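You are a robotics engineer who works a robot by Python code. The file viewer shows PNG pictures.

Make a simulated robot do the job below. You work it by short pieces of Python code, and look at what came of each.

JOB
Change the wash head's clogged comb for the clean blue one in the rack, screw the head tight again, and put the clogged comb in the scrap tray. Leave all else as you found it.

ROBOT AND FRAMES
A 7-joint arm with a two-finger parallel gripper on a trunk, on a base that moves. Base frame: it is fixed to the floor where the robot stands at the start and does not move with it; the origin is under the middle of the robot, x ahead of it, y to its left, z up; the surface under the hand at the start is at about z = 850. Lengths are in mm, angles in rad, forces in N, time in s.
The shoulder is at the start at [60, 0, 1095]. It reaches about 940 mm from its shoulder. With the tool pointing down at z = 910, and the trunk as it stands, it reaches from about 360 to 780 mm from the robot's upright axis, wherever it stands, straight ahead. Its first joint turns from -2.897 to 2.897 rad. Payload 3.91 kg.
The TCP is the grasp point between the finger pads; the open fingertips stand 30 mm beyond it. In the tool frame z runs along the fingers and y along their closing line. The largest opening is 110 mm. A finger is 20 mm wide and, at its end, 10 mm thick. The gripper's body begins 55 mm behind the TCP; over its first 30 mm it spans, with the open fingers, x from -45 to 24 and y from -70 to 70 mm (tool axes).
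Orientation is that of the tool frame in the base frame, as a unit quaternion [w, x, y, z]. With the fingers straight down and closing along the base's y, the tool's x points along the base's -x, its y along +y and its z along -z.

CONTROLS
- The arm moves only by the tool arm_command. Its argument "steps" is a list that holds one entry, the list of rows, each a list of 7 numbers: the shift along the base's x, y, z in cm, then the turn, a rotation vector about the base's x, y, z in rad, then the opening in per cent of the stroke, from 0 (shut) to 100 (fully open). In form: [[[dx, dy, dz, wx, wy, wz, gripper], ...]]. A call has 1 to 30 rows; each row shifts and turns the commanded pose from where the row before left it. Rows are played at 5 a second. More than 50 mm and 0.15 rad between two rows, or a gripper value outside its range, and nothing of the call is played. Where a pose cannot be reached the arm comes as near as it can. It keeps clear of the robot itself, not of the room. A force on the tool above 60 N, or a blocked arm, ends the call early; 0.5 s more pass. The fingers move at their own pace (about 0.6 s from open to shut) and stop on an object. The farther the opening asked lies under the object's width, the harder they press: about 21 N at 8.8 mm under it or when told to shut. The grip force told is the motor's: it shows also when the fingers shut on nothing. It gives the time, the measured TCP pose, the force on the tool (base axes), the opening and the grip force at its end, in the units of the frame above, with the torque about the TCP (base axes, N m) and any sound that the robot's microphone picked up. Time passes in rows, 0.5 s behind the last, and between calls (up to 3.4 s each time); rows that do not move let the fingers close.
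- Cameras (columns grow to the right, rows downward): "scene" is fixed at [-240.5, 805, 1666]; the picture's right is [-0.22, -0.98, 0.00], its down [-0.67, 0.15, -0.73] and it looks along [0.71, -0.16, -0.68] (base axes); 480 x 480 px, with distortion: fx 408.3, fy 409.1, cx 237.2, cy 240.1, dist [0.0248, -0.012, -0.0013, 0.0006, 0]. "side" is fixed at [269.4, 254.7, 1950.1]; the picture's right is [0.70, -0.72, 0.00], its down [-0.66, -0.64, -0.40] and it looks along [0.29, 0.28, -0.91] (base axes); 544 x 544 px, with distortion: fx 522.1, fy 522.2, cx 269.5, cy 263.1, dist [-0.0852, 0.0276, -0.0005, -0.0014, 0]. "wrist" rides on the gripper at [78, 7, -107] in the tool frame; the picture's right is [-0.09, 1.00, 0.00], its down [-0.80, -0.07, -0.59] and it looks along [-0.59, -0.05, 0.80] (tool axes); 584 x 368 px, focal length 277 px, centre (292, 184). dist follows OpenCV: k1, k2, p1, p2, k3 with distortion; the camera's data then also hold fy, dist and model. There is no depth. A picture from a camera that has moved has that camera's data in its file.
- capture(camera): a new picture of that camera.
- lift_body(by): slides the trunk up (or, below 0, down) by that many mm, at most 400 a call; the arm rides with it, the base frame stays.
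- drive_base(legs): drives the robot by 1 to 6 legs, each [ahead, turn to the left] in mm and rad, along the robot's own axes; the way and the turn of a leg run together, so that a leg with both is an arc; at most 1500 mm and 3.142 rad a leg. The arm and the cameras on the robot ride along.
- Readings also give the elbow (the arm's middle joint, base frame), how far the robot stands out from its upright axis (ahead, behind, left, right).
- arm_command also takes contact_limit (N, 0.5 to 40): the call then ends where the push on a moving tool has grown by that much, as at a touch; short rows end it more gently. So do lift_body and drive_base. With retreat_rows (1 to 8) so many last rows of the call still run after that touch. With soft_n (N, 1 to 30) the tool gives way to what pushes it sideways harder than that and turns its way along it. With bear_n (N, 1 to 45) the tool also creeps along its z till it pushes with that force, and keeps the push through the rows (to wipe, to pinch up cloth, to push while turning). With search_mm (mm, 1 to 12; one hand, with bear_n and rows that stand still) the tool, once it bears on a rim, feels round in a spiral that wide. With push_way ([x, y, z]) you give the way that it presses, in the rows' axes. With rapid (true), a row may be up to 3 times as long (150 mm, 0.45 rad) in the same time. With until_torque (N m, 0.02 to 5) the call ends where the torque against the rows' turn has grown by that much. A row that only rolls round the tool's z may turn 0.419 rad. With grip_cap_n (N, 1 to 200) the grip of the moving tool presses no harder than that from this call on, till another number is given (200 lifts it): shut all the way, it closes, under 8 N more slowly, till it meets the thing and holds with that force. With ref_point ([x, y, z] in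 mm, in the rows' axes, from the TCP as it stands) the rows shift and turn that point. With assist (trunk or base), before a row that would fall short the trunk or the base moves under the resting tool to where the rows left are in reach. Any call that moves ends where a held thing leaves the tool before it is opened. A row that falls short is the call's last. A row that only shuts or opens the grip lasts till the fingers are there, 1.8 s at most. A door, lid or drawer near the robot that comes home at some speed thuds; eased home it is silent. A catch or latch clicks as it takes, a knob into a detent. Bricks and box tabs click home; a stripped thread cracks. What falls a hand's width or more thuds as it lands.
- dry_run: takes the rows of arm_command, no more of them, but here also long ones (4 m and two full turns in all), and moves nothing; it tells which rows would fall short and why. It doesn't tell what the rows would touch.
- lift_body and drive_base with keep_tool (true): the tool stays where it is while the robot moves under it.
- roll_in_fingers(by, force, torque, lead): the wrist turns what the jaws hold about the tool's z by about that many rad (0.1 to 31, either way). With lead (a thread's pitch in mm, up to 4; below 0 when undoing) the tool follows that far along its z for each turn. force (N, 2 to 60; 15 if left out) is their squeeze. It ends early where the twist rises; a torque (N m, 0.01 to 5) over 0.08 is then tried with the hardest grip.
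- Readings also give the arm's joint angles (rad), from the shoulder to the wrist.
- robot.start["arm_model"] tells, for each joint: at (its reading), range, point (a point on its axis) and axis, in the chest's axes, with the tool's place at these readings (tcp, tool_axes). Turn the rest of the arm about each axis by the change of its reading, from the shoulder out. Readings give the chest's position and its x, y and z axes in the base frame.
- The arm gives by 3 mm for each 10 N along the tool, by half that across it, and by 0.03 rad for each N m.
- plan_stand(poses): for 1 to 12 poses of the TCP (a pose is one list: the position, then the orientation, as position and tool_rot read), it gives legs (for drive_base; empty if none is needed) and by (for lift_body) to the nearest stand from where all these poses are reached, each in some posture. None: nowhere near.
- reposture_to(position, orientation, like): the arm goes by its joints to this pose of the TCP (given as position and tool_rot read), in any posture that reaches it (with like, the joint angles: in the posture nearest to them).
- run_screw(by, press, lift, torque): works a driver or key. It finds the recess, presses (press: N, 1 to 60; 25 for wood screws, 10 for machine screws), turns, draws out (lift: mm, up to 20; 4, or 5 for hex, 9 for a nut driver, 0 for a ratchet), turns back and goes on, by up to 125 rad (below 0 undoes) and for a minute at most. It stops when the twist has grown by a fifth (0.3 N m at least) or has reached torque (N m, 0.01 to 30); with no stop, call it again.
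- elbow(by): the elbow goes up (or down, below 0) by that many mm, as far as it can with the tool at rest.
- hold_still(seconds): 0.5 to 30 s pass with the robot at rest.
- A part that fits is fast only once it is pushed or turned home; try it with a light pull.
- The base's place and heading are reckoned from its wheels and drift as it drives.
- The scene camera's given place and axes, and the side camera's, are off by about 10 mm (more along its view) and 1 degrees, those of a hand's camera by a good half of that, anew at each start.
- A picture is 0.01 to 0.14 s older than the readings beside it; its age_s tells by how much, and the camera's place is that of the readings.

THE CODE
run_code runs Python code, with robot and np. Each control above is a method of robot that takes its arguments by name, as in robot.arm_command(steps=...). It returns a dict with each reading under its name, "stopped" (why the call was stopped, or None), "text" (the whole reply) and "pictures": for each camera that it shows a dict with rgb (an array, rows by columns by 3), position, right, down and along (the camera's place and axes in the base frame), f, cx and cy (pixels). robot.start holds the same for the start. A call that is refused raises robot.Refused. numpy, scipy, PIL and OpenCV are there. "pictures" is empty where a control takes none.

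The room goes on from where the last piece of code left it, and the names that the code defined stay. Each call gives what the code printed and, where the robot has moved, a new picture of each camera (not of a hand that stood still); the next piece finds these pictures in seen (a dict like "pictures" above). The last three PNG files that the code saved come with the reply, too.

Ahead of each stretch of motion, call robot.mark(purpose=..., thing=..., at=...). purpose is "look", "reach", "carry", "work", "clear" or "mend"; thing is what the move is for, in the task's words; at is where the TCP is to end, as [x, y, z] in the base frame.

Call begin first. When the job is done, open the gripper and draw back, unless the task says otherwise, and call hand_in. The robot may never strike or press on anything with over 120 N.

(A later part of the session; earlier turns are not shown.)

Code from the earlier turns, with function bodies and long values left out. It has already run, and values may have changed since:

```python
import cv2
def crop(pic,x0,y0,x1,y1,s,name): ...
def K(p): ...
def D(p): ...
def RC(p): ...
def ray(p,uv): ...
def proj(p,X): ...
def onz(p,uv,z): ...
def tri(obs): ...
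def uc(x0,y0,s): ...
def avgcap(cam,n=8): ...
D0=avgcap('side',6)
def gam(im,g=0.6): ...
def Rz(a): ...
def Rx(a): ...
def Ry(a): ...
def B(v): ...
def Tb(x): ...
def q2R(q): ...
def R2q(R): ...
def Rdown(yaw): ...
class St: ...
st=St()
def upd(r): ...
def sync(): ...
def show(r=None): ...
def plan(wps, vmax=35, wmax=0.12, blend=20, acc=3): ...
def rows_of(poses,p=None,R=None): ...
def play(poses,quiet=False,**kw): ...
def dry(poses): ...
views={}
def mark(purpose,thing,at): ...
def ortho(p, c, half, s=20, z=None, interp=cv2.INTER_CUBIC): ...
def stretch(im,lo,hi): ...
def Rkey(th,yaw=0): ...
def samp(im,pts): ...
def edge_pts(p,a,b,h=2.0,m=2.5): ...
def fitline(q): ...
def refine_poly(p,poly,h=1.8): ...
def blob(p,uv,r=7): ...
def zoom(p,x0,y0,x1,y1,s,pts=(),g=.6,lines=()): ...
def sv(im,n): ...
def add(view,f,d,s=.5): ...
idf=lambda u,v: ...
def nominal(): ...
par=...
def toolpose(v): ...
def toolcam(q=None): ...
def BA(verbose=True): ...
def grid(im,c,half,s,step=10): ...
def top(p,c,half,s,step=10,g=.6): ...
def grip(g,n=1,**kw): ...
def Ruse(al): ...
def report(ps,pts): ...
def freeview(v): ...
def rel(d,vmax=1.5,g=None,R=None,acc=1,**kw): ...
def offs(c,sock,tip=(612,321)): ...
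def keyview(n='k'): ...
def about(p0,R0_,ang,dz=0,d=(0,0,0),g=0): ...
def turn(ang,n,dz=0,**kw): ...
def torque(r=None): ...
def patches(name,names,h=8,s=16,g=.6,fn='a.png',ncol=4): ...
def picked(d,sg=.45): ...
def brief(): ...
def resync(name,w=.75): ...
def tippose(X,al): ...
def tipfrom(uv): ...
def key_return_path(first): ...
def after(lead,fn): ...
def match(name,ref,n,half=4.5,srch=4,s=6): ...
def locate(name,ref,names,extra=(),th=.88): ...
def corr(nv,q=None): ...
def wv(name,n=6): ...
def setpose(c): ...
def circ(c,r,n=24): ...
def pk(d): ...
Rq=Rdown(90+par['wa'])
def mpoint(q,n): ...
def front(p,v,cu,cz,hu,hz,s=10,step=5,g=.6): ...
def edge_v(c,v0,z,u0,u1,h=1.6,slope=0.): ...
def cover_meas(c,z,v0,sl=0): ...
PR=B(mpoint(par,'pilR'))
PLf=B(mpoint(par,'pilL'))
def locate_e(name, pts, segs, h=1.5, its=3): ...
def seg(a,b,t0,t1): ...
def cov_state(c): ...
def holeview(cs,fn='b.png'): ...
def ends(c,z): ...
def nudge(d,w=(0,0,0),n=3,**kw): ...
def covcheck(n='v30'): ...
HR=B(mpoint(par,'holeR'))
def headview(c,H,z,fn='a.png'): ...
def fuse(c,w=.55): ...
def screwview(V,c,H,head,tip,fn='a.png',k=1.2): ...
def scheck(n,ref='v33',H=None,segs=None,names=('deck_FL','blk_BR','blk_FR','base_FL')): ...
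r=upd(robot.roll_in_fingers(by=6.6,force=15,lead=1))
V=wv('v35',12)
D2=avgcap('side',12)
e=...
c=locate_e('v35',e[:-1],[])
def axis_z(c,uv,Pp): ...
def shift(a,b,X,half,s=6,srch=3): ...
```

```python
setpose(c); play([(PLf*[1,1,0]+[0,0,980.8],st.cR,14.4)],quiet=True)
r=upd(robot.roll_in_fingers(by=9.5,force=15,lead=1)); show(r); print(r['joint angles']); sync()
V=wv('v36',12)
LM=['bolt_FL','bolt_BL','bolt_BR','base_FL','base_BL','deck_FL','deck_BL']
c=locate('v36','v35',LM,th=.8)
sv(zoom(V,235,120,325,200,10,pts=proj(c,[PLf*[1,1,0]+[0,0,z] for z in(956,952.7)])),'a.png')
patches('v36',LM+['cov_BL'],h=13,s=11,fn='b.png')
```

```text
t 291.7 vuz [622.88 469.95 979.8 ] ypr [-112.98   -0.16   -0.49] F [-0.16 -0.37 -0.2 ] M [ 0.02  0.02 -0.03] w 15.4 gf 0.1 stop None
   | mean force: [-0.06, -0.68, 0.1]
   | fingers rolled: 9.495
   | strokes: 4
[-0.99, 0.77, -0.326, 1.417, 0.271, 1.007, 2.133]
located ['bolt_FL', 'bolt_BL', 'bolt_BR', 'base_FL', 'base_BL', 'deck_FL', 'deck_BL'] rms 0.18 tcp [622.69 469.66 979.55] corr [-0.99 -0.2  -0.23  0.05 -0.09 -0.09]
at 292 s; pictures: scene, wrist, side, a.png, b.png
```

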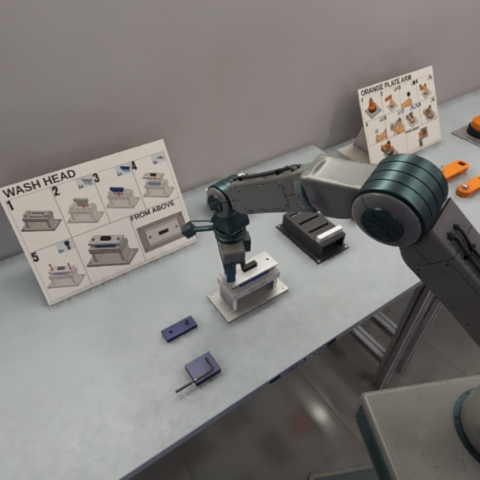

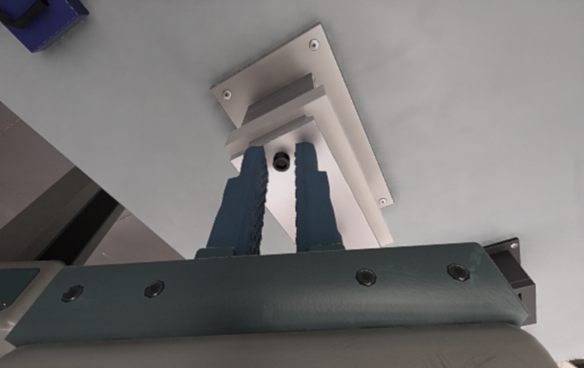

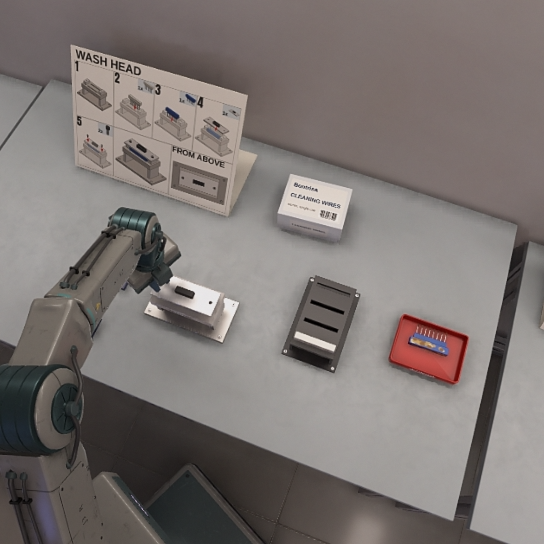

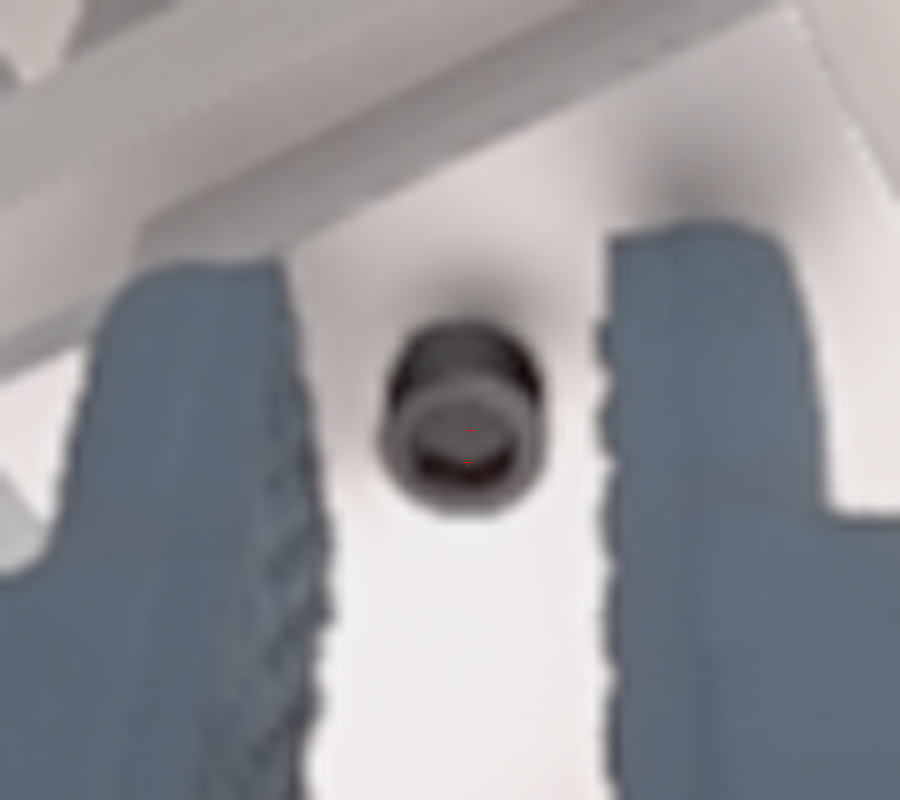

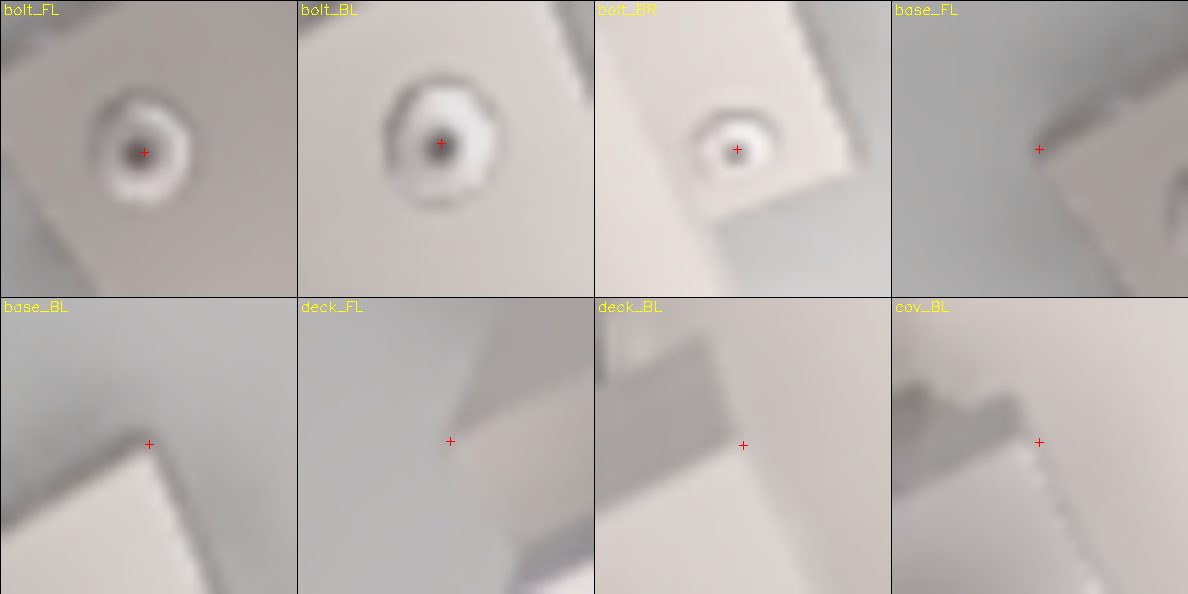

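```python
r=upd(robot.roll_in_fingers(by=13.5,force=15,lead=1)); show(r); print(r['joint angles']); sync()
V=wv('v37',16)
c=locate('v37','v35',LM,th=.8)
sv(zoom(V,235,120,325,200,10,pts=proj(c,[PLf*[1,1,0]+[0,0,z] for z in(956,952.7)])),'a.png')
D3=avgcap('side',12)
print(shift(corr(D0),corr(D3),(600,350,947.17),(9,9),s=10),shift(corr(D2),corr(D3),(623,358,947.17),(7,7),s=10))
```

```text
t 329.1 vuz [623.5  470.12 976.6 ] ypr [ 1.3   0.63 -0.21] F [-0.22  0.75  0.  ] M [-0.   -0.01  0.01] w 15.7 gf 0.0 stop it turns too hard, or the strokes slip, at about 0.10 N m
   | mean force: [0.29, -0.3, 0.01]
   | fingers rolled: 11.222
   | strokes: 7
   | stopped: it turns too hard, or the strokes slip, at about 0.10 N m
[-0.7, 0.754, 0.138, 1.414, -0.112, 0.993, 0.401]
located ['base_BL'] rms 0.04 tcp [623.67 470.61 977.11] corr [ 0.12 -0.57 -0.2   0.   -0.04 -0.01]
[-0.   0.3  1. ] [-0. -0.  1.]
at 329 s; pictures: scene, wrist, side, a.png
```

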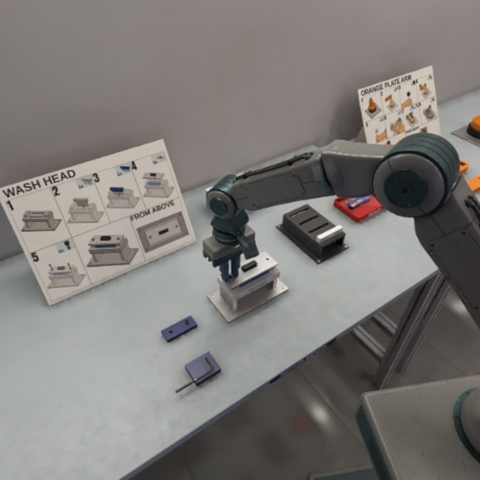

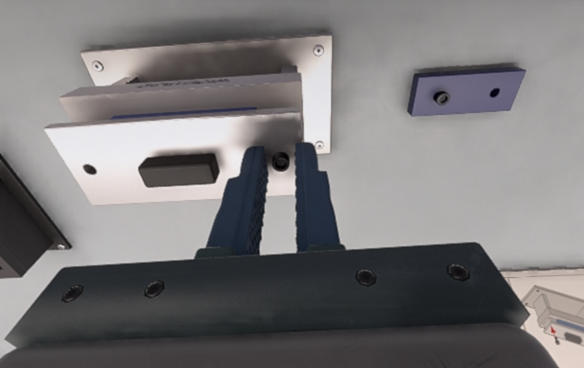

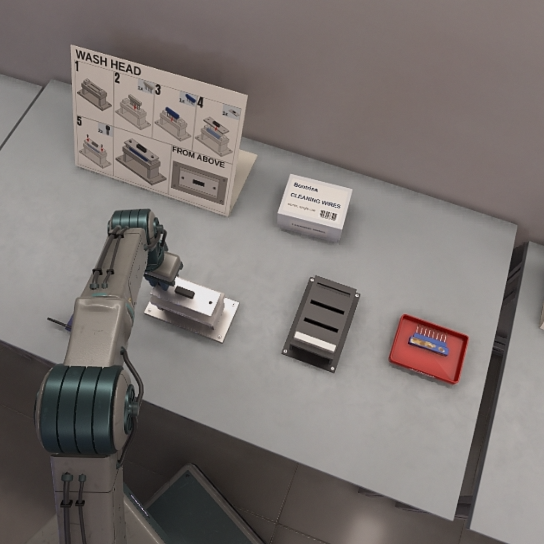

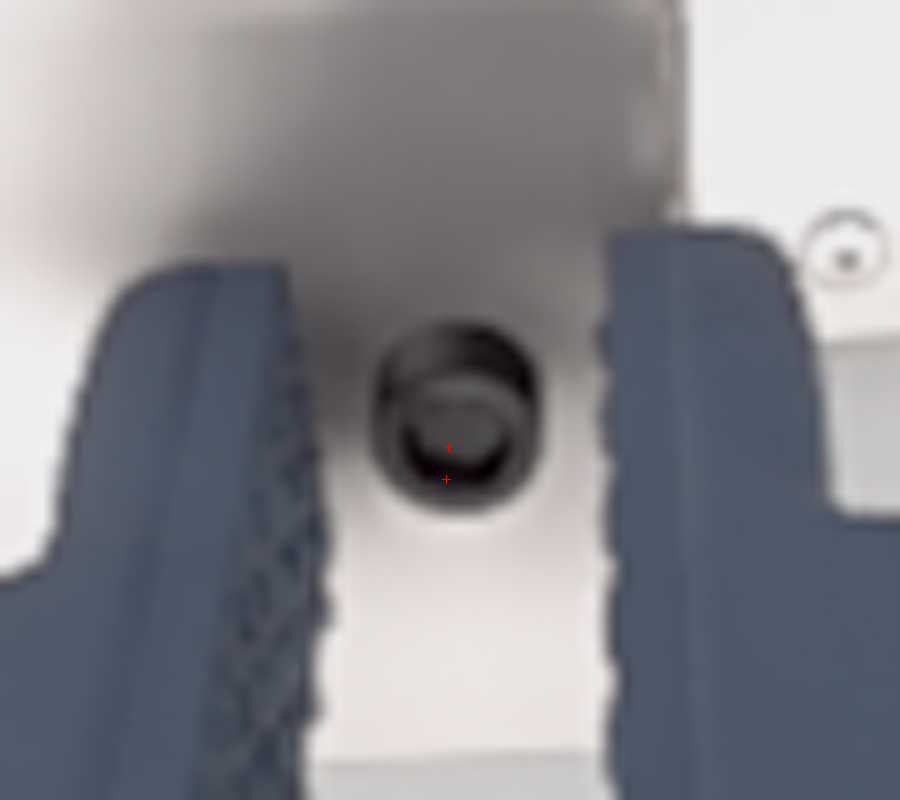

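```python
V=wv('v37',30); c=locate('v37','v13',['bolt_FL','bolt_FR','hol_BR','hol_BL','deck_FL','deck_FR','base_FL','base_FR'],th=.8)
def hexview(cs,S,fn,hi=55,angs=None):
    ims=[]
    for i,x in enumerate(cs):
        im=stretch(ortho(x,Tb(S),6.5,40,interp=cv2.INTER_LANCZOS4),0,hi); ims.append(im)
    sv(np.hstack(ims),fn)
SL=B(mpoint(par,'screwL')); SR=B(mpoint(par,'screwR'))
hexview([c,corr('v13')],SL,'b.png')
setpose(c); st.g=14.4
tg=HR+[0,0,42]
ps=after([(st.cp+[0,0,3],st.cR,14.4),(st.cp+[0,0,11],st.cR,14.4)],lambda:plan([(st.cp+[0,0,14],Rdown(7),15),(B([623,560,998]),Rdown(55),17.5),(tg+[0,0,28],Rdown(87),17.5),(tg,Rq,17.5)],blend=12,wmax=.145))
mark('reach','second screw',HR+[0,0,33])
play(ps)
V=wv('v38',16); HB=['hol_FR','hol_BR','blk_BR','blk_FR','blk_BL','blk_BL0','blk_BR0']
views['v18r']=views['v18']
c=locate('v38','v18',HB,th=.8); print(c['Rt'].T@(HR-c['t']))
headview(c,HR,868.2)
```

```text
located ['bolt_FL', 'bolt_FR', 'hol_BR', 'hol_BL', 'deck_FL', 'deck_FR', 'base_FL', 'base_FR'] rms 0.34 tcp [623.38 470.25 977.82] corr [-0.17 -0.92  0.52  0.05 -0.03  0.11]
t 332.7 vuz [621.41 591.66 904.5 ] ypr [89.96 -0.06 -0.1 ] F [1.14 0.38 0.6 ] M [ 0.01 -0.    0.01] w 18.6 gf 0.1 stop None
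   | joints allow a turn about the tool's z of: [4.538, -2.443]
   err [-1.5  -0.24  0.81] [ 0.06 -0.1   0.07] q [-0.731, 1.019, 0.443, 1.199, -0.443, 1.014, -0.791]
located ['hol_FR', 'hol_BR', 'blk_BR', 'blk_FR', 'blk_BL', 'blk_BL0', 'blk_BR0'] rms 0.19 tcp [620.83 592.81 904.68] corr [-0.75 -1.13 -1.25 -0.1   0.02 -0.1 ]
[ 1.   -2.04 42.99]
at 333 s; pictures: scene, wrist, side, b.png, a.png
```

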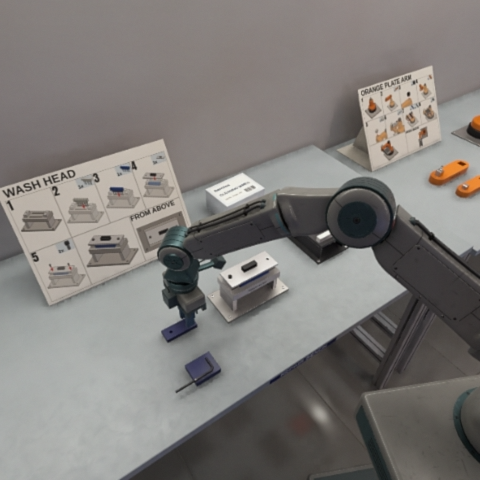

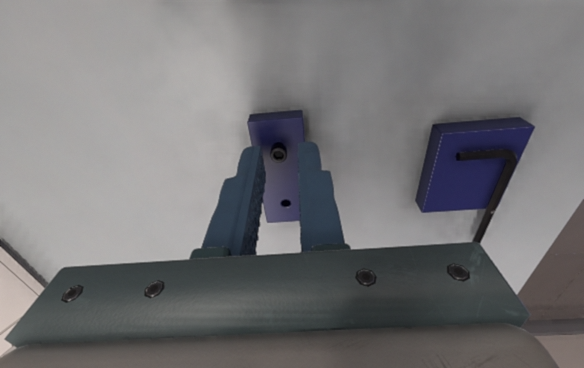

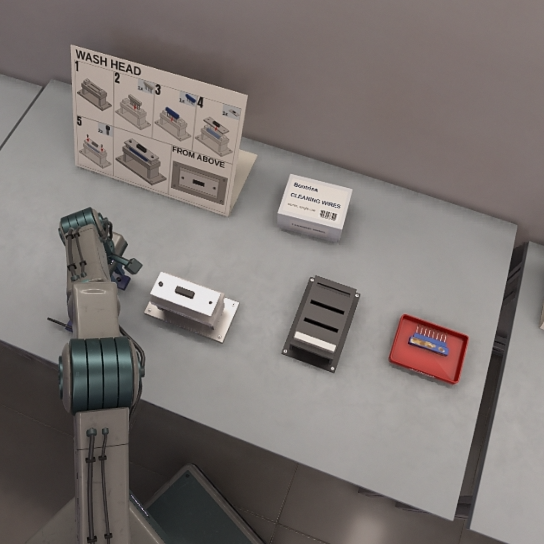

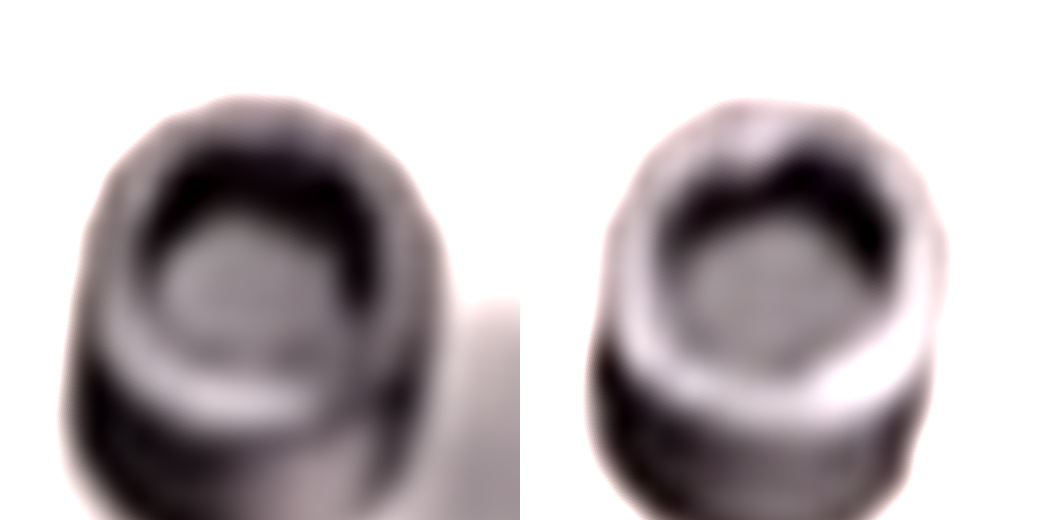

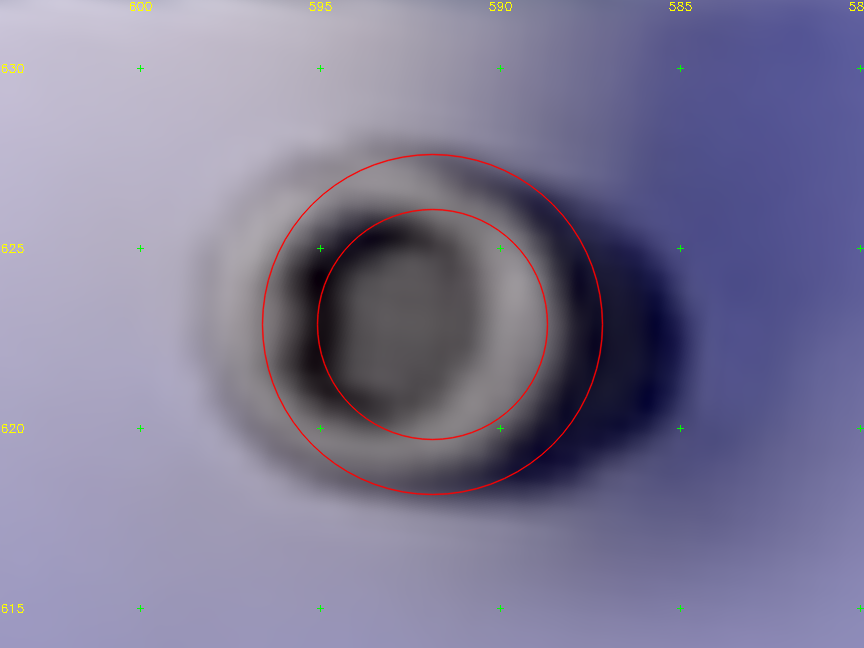

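```python
fuse(c,.65)
play(plan([(B([623.0,592.9,894.3]),Rq,17.5)],vmax=3,acc=2),contact_limit=5,quiet=True); print(st.r['stopped'])
grip(0)
V=wv('k',10); c=locate('k','v38',HB,th=.8); fuse(c,.35); zg=c['t'][2]-868.4
CR=B([622.55,358.0,par['cz']]); tg=CR+[0,0,zg+18+4.5]
ps=after([(st.cp+[0,0,z],st.cR,0) for z in (1.5,5,10,17)],lambda:plan([(st.cp+[0,0,50],Rq,0),(B([623,535,1025]),Rq,0),(tg+[0,0,28],Rq,0),(tg,Rq,0)],blend=12,acc=2.5))
mark('carry','second screw into the right hole',CR+[0,0,36])
play(ps)
V=wv('v39',16); c=corr('v39')
patches('v39',['deck_FR','deck_BR','cov_BR','cov_FR','bolt_FR','bolt_BR','base_FR','base_BR'],h=13,s=11,fn='b.png')
head=np.array([0,0,zg]); stip=head+[0,0,18]; print(zg)
screwview(V,c,CR,head,stip)
```

```text
None
t 334.6 vuz [623.89 592.11 893.6 ] ypr [89.86 -0.16 -0.03] F [ 0.29  0.42 -0.1 ] M [ 0.03 -0.   -0.01] w 9.0 gf 21.8 stop None
   | mean force: [0.01, 0.12, 0.39]
   | joints allow a turn about the tool's z of: [4.538, -2.443]
   err [ 0.89 -0.79 -0.7 ] [ 0.16 -0.03 -0.02] q [-0.733, 1.04, 0.438, 1.189, -0.447, 1.002, -0.791]
located ['hol_FR', 'hol_BR', 'blk_BR', 'blk_FR', 'blk_BL', 'blk_BL0', 'blk_BR0'] rms 0.21 tcp [623.27 592.74 892.92] corr [ 0.25  0.1  -0.51 -0.08 -0.1  -0.09]
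t 338.3 vuz [620.48 356.66 993.5 ] ypr [89.8   0.29  0.22] F [-0.03  0.45  0.3 ] M [-0.02  0.02 -0.01] w 9.0 gf 21.7 stop None
   | joints allow a turn about the tool's z of: [5.061, -2.269]
   err [-2.07 -1.34 -0.69] [-0.28  0.22 -0.08] q [-0.279, 0.7, 0.478, 1.55, -0.367, 0.986, -1.141]
24.51702378076061
at 338 s; pictures: scene, wrist, side, b.png, a.png
```

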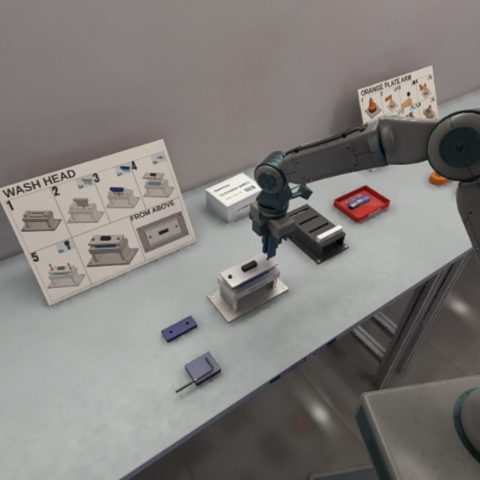

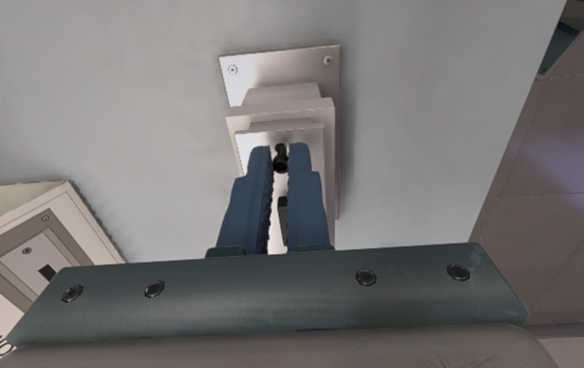

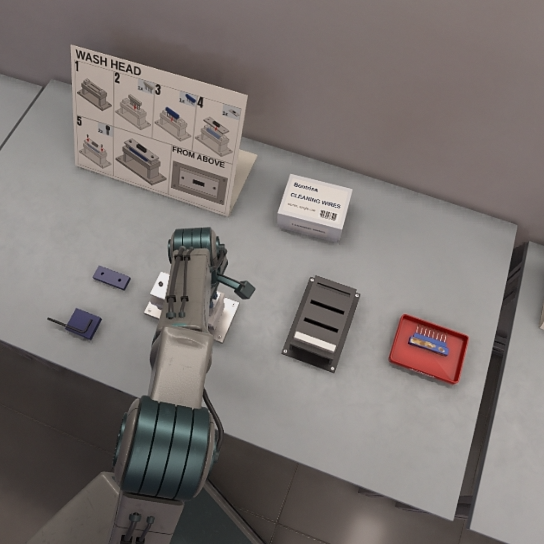

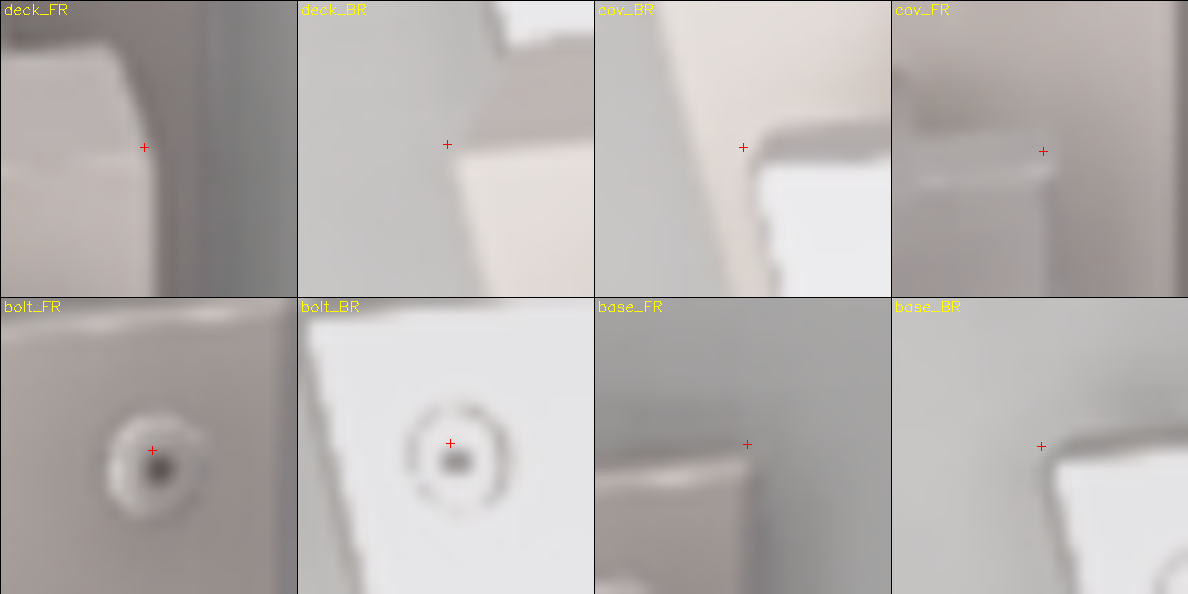

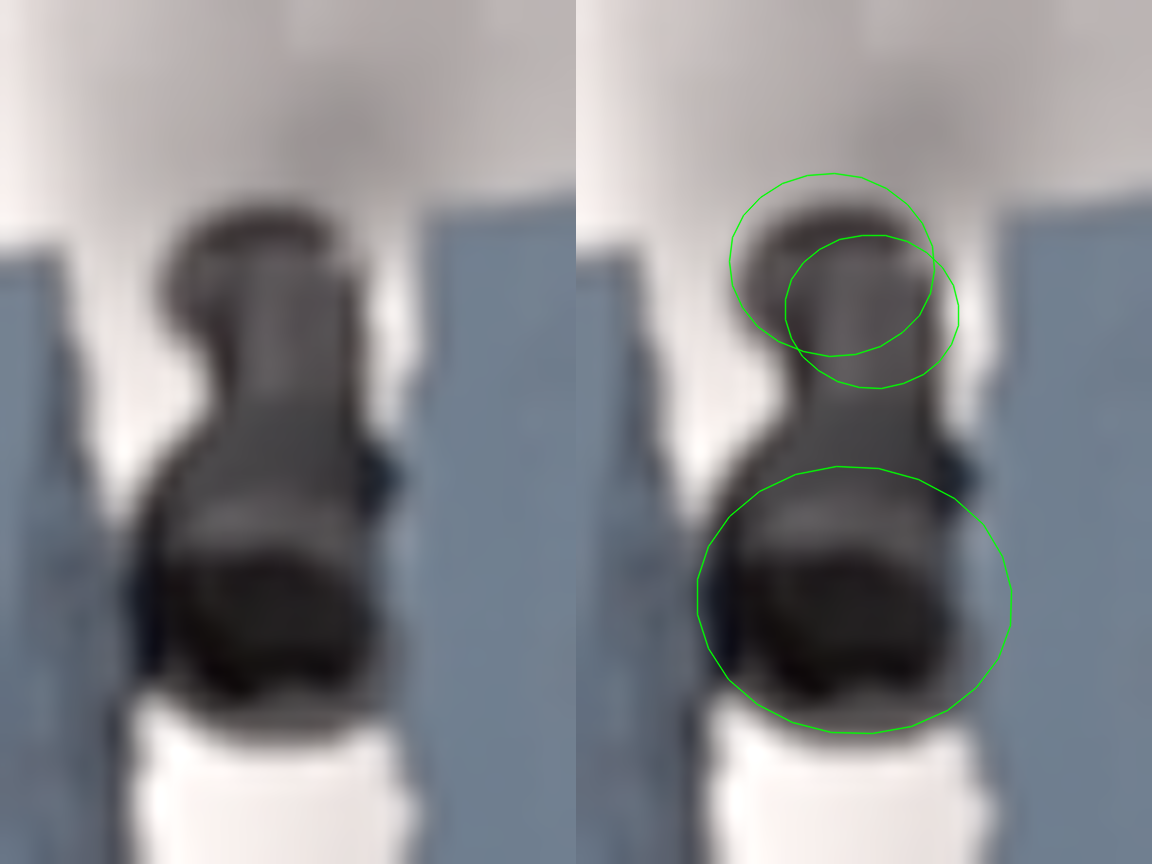

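```python
e=pk({'deck_FR':(156,156),'deck_BR':(454,156),'bolt_FR':(159,470),'bolt_BR':(457,461),'base_FR':(752,460),'base_BR':(1054,462)})
c=locate_e('v39',e,[]); print(c['Rt'].T@(CR-c['t']),Tb(c['t']-st.cp))
head=np.array([-.5,0,24.3]); stip=np.array([-.4,-.2,42.3])
screwview(V,c,CR,head,stip,'b.png')
fuse(c,.7)
aim=B([622.55,357.85,0])-np.r_[(Rq@stip)[:2],0]
ps=[(np.r_[aim[:2],z],Rq,0) for z in(993.2,992,991,990,989,987.8,986.5,985.2,984,983,982,981,980,979.2,978.5)]
play(ps,contact_limit=3.5)
RN=('deck_FR','deck_BR','bolt_FR','bolt_BR','base_FR','base_BR')
def scheckR(n):
    V=wv(n,12); c=locate(n,'v39',RN,th=.8); print('tip',Tb(c['t']+c['Rt']@stip)); screwview(V,c,CR,head,stip); return c
c=scheckR('v40')
```

```text
tcp [621.68 357.07 993.8 ] corr [ 0.42 -0.67 -0.12 -0.17 -0.01 -0.  ] cost 16.5
[-1.23 -1.11 46.62] [-0.87 -0.93 -0.38]
t 341.3 vuz [623.09 356.41 983.9 ] ypr [89.86 -0.29  0.19] F [-1.63  0.27 -0.4 ] M [-0.01  0.08  0.01] w 9.0 gf 20.5 stop stopped in row 12: the force on the tool changed by as much as was asked; the commanded pose now lies on the row's line, as far along as the tool got
   | joints allow a turn about the tool's z of: [5.061, -2.269]
   | stopped in row 12: the force on the tool changed by as much as was asked; the commanded pose now lies on the row's line, as far along as the tool got
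   err [0. 0. 0.] [0. 0. 0.] q [-0.281, 0.719, 0.475, 1.55, -0.372, 0.965, -1.14]
located ['deck_FR', 'deck_BR', 'bolt_FR', 'bolt_BR', 'base_FR', 'base_BR'] rms 0.06 tcp [623.21 357.64 983.48] corr [ 0.68 -0.67  0.29  0.03  0.02  0.02]
tip [623.35 358.17 941.19]
at 341 s; pictures: scene, wrist, side, b.png, a.png
```

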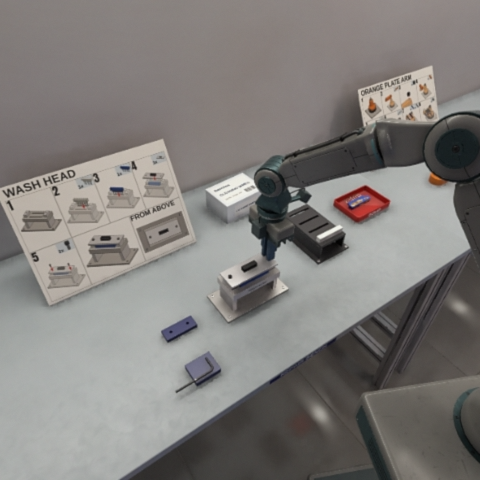

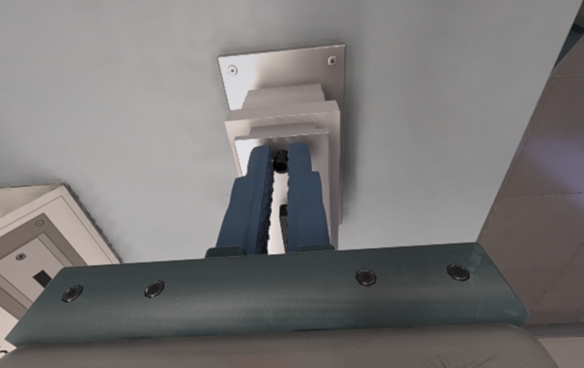

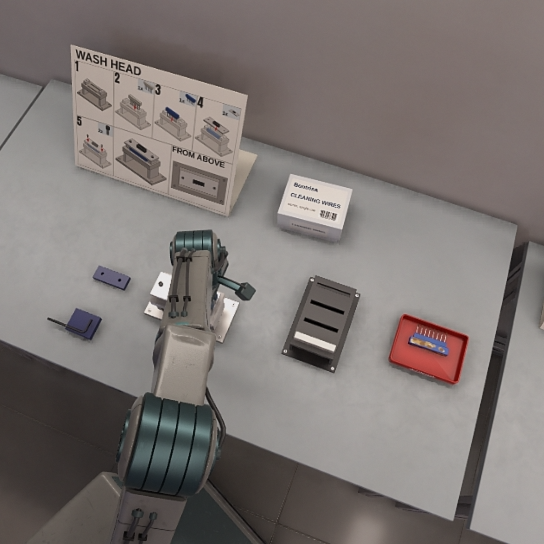

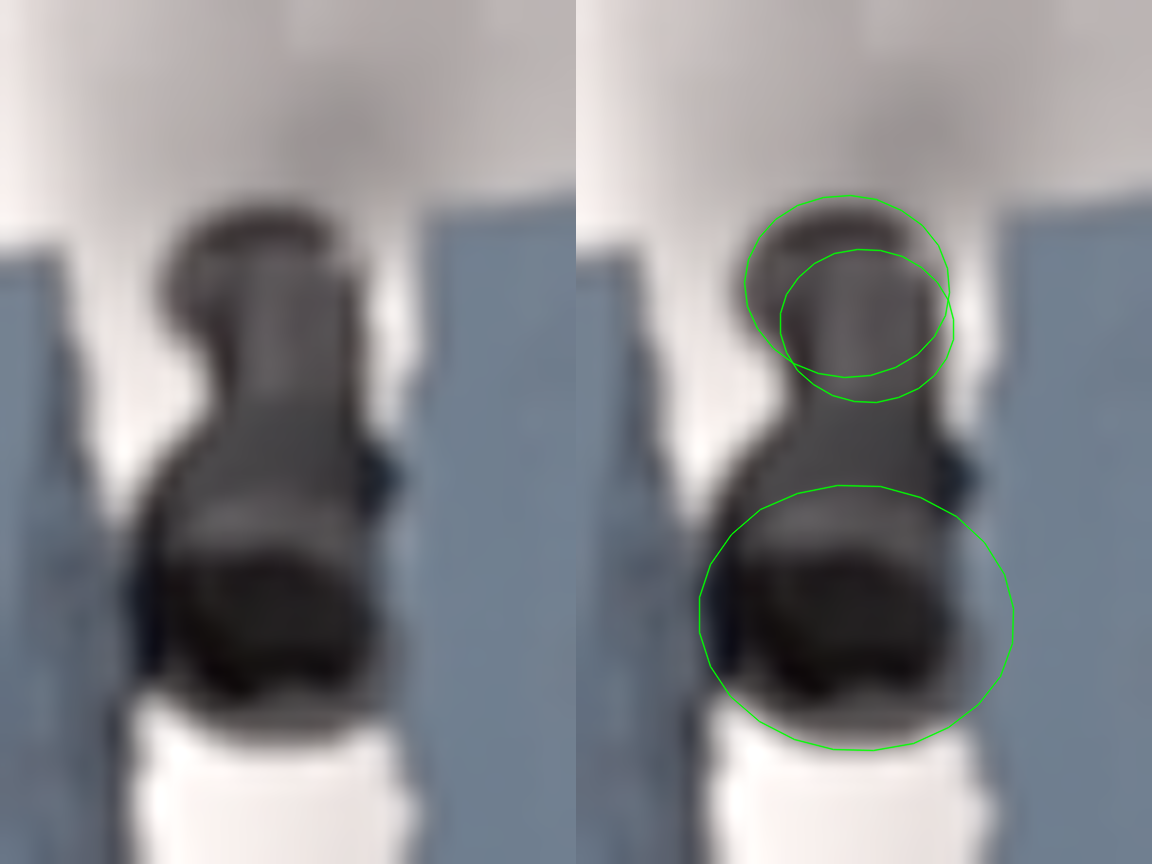

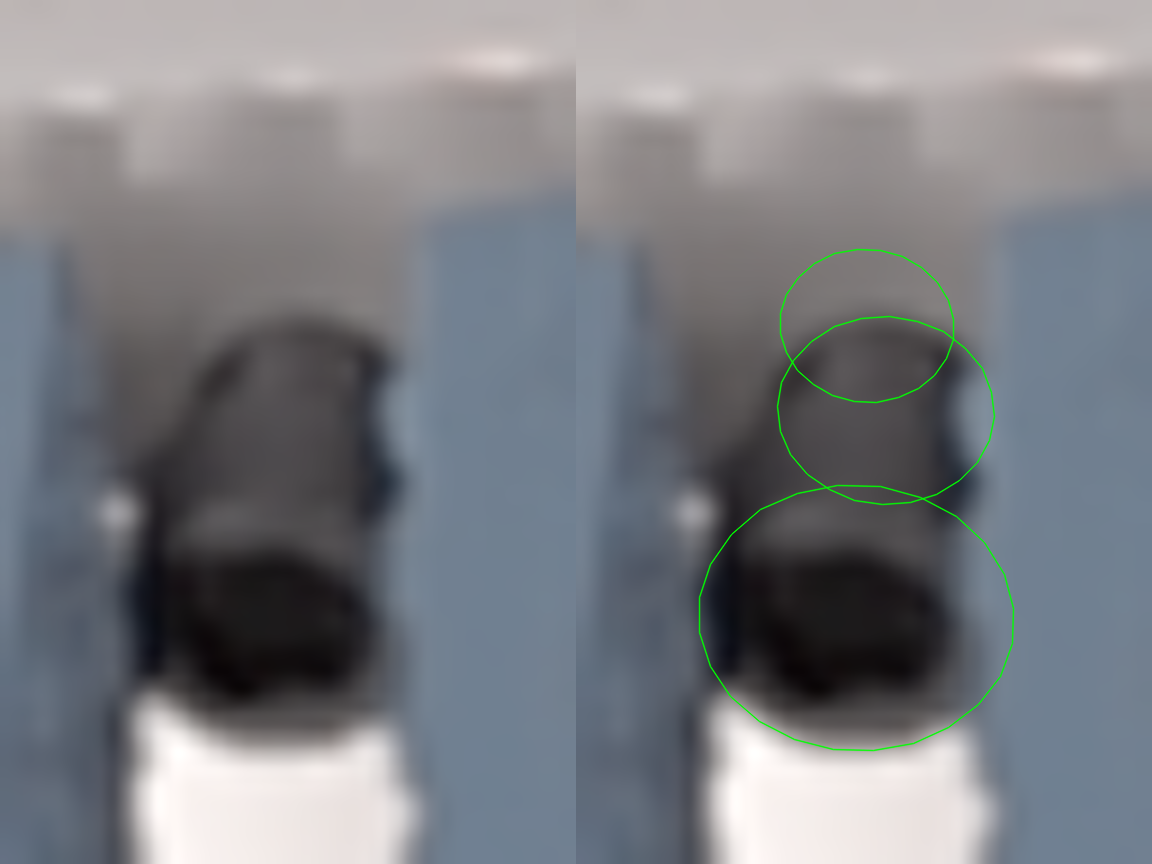

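```python
setpose(c); p0=st.cp.copy(); d=B([-.75,-.4,0])
ps=[(p0+d*k+[0,0,z],st.cR,0) for k,z in((.5,-.3),(1,-.7),(1,-1.3),(1,-2),(1,-2.7),(1,-3.3),(1,-3.8))]
play(ps,contact_limit=5)
c=scheckR('v40')
```

```text
t 342.8 vuz [622.84 356.84 980.1 ] ypr [89.86 -0.22  0.28] F [-2.91  1.58  0.3 ] M [-0.01  0.06 -0.01] w 9.0 gf 21.3 stop None
   | joints allow a turn about the tool's z of: [5.061, -2.269]
   err [ 0.38 -0.4   0.42] [ 0.05  0.2  -0.06] q [-0.279, 0.723, 0.473, 1.553, -0.372, 0.958, -1.14]
located ['deck_FR', 'deck_BR', 'bolt_FR', 'bolt_BR', 'base_FR', 'base_BR'] rms 0.15 tcp [622.73 357.25 980.41] corr [ 1.08 -1.45 -0.36 -0.05  0.04 -0.02]
tip [622.83 357.81 938.12]
at 343 s; pictures: scene, wrist, side, a.png
```

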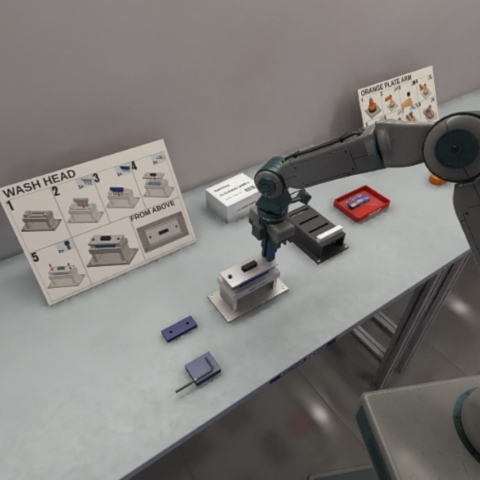

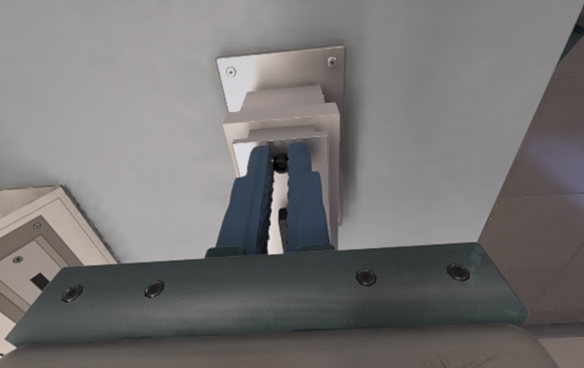

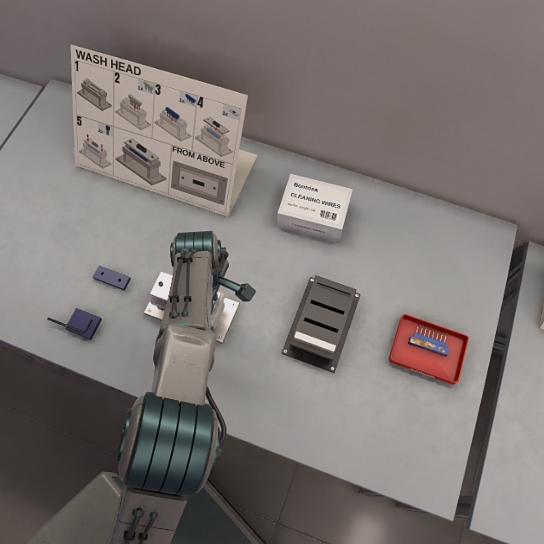

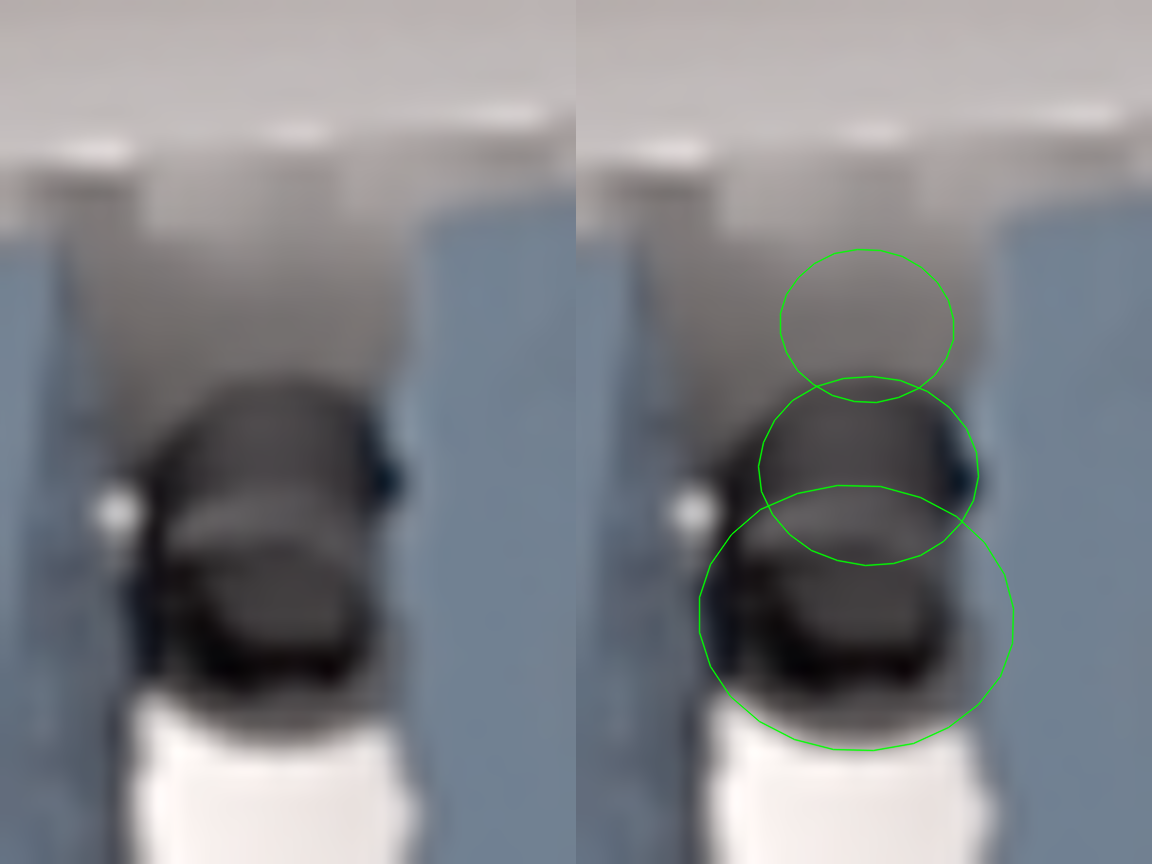

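```python
mark('work','screw in the right screw',PR+[0,0,37])
nudge([-.35,.35,-1.0],n=2,contact_limit=5)
r=upd(robot.roll_in_fingers(by=8.5,force=15,lead=1)); show(r); print(r['joint angles']); sync()
V=wv('v41',12); c=corr('v41')
sv(zoom(V,235,120,325,200,10,pts=proj(c,[PR*[1,1,0]+[0,0,z] for z in(956,952.7)])),'a.png')
patches('v41',['deck_FR','deck_BR','cov_BR','cov_FR','bolt_FR','bolt_BR','base_FR','base_BR','rack_sFL','rack_sBL'],h=13,s=11,fn='b.png')
```

```text
t 343.4 vuz [622.8  356.75 980.1 ] ypr [89.86 -0.29  0.19] F [-3.26  0.53  2.7 ] M [0.04 0.07 0.02] w 9.0 gf 20.6 stop None
   | joints allow a turn about the tool's z of: [5.061, -2.269]
   err [ 0.69 -0.84  1.42] [ 0.12  0.11 -0.06] q [-0.279, 0.723, 0.473, 1.553, -0.372, 0.958, -1.14]
t 360.6 vuz [622.34 356.18 978.8 ] ypr [-37.66   0.06  -0.47] F [ 0.37 -0.16  0.4 ] M [0.02 0.   0.02] w 17.4 gf 0.0 stop None
   | mean force: [0.16, -0.07, -0.33]
   | fingers rolled: 8.5
   | strokes: 4
[-0.628, 0.677, -0.042, 1.552, 0.028, 0.92, 0.798]
at 361 s; pictures: scene, wrist, side, a.png, b.png
```

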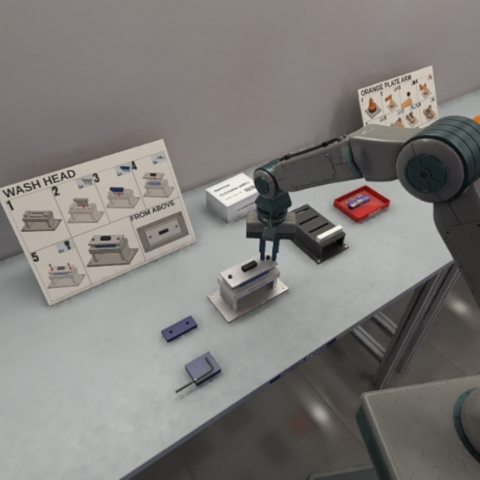

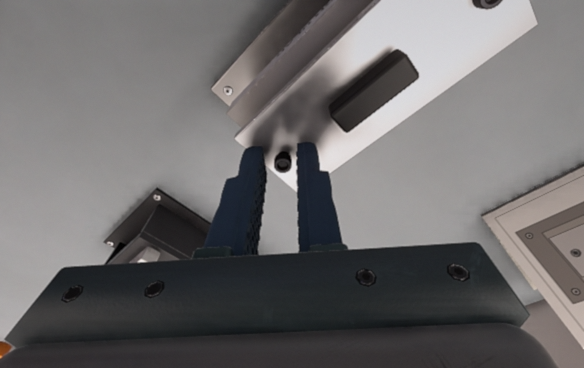

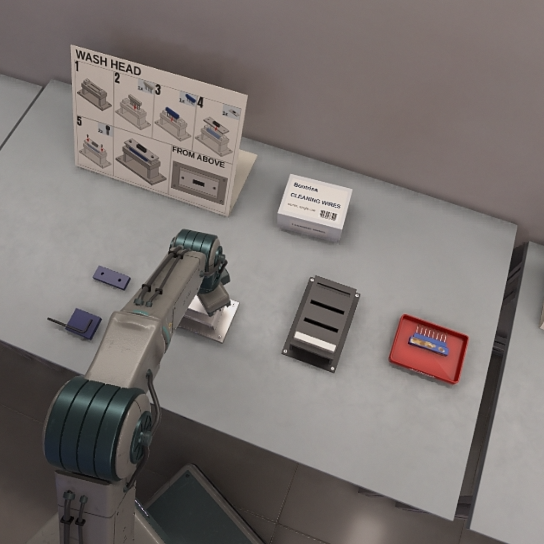

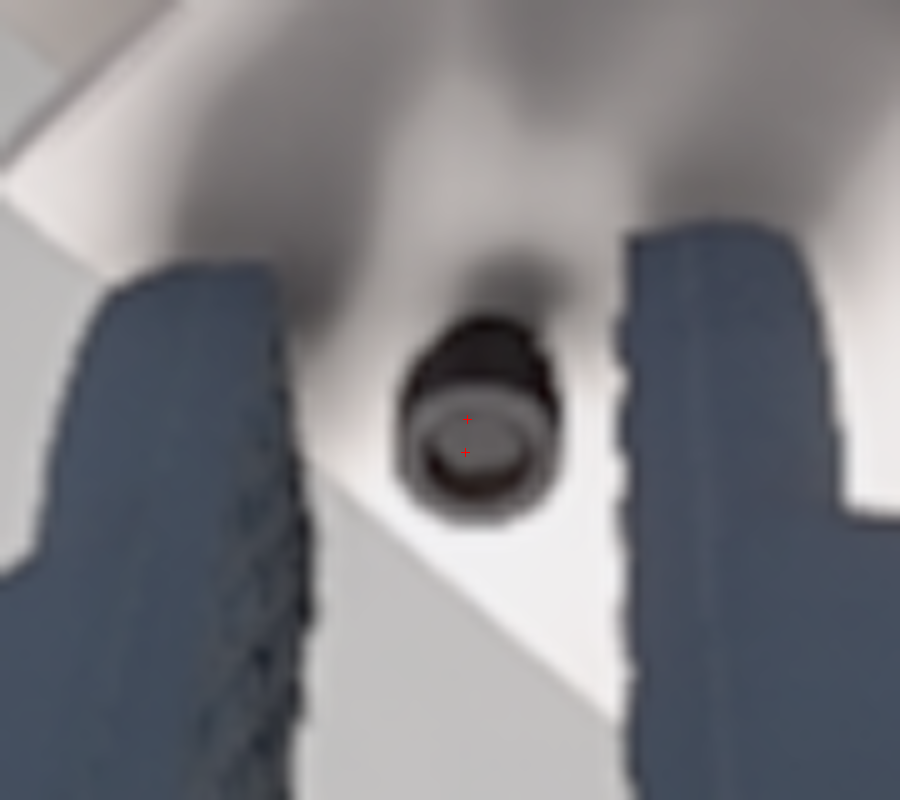

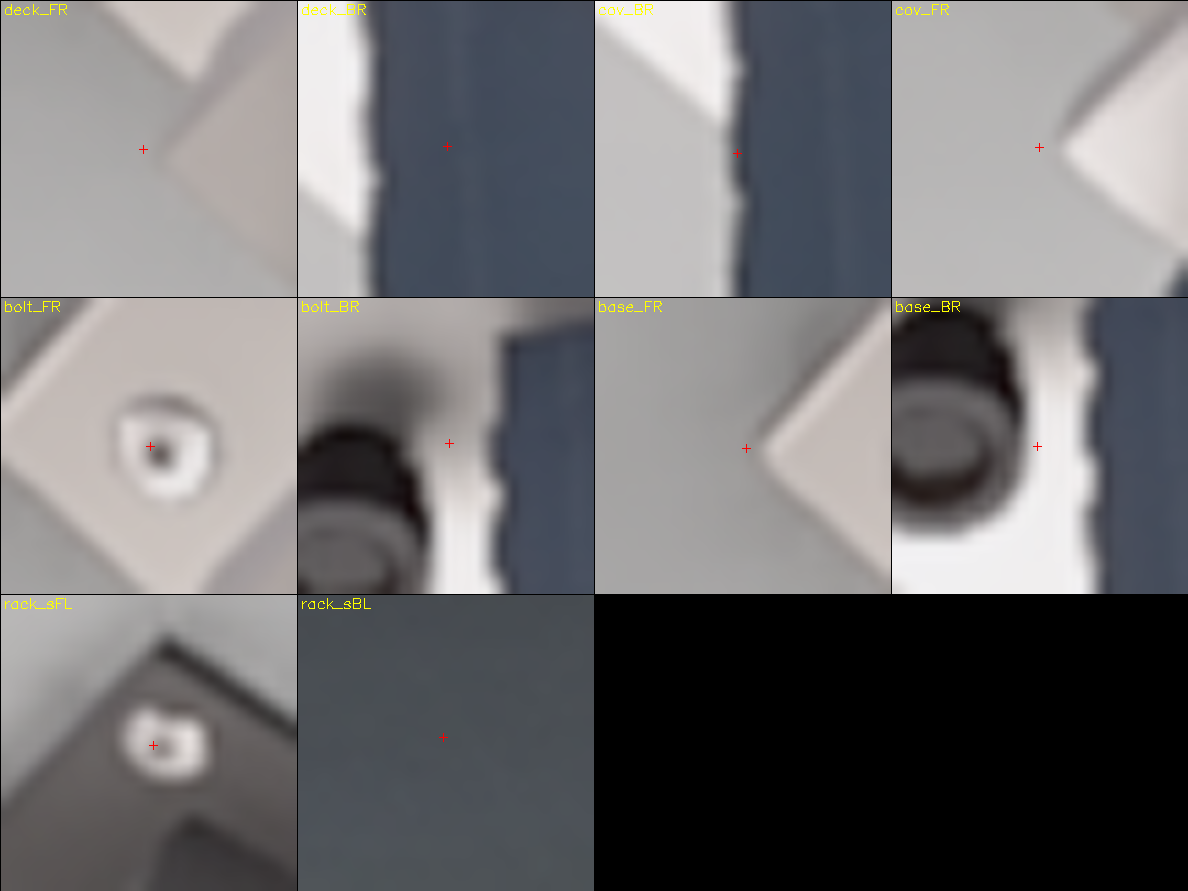

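```python
c=locate_e('v41',pk({'deck_FR':(160,155),'bolt_FR':(160,453),'base_FR':(759,452),'rack_sFL':(162,747)}),[])
print('head top',axis_z(c,uc(235,120,10)(478,456),PR))
setpose(c); play([(PR*[1,1,0]+[0,0,981.2],st.cR,15.8)],quiet=True)
r=upd(robot.roll_in_fingers(by=24,force=15,lead=1)); show(r); print(r['joint angles']); sync()
V=wv('v42',30); c=corr('v42')
sv(zoom(V,235,120,325,200,10,pts=proj(c,[PR*[1,1,0]+[0,0,z] for z in(956,952.7)])),'a.png')
patches('v42',['deck_FR','deck_BR','cov_BR','cov_FR','bolt_FR','bolt_BR','base_FR','bolt_FL','rack_sFL','rack_sBL','screwL','screwR'],h=13,s=11,fn='b.png')
```

```text
tcp [622.8  356.38 978.66] corr [-0.84 -0.23  0.27  0.01  0.    0.02] cost 2.0
head top (np.float64(955.9831999211067), np.float64(0.054511568725773736))
t 410.0 vuz [623.46 357.77 979.5 ] ypr [-29.84   0.08  -0.69] F [-1.09 -0.51 -0.8 ] M [-0.03  0.   -0.02] w 17.3 gf 0.1 stop it turns too hard, or the strokes slip, at about 0.17 N m
   | mean force: [0.01, -0.38, -0.14]
   | fingers rolled: 18.396
   | strokes: 10
   | stopped: it turns too hard, or the strokes slip, at about 0.17 N m
[-0.6, 0.679, 0.005, 1.546, -0.014, 0.925, 0.693]
at 410 s; pictures: scene, wrist, side, a.png, b.png
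```

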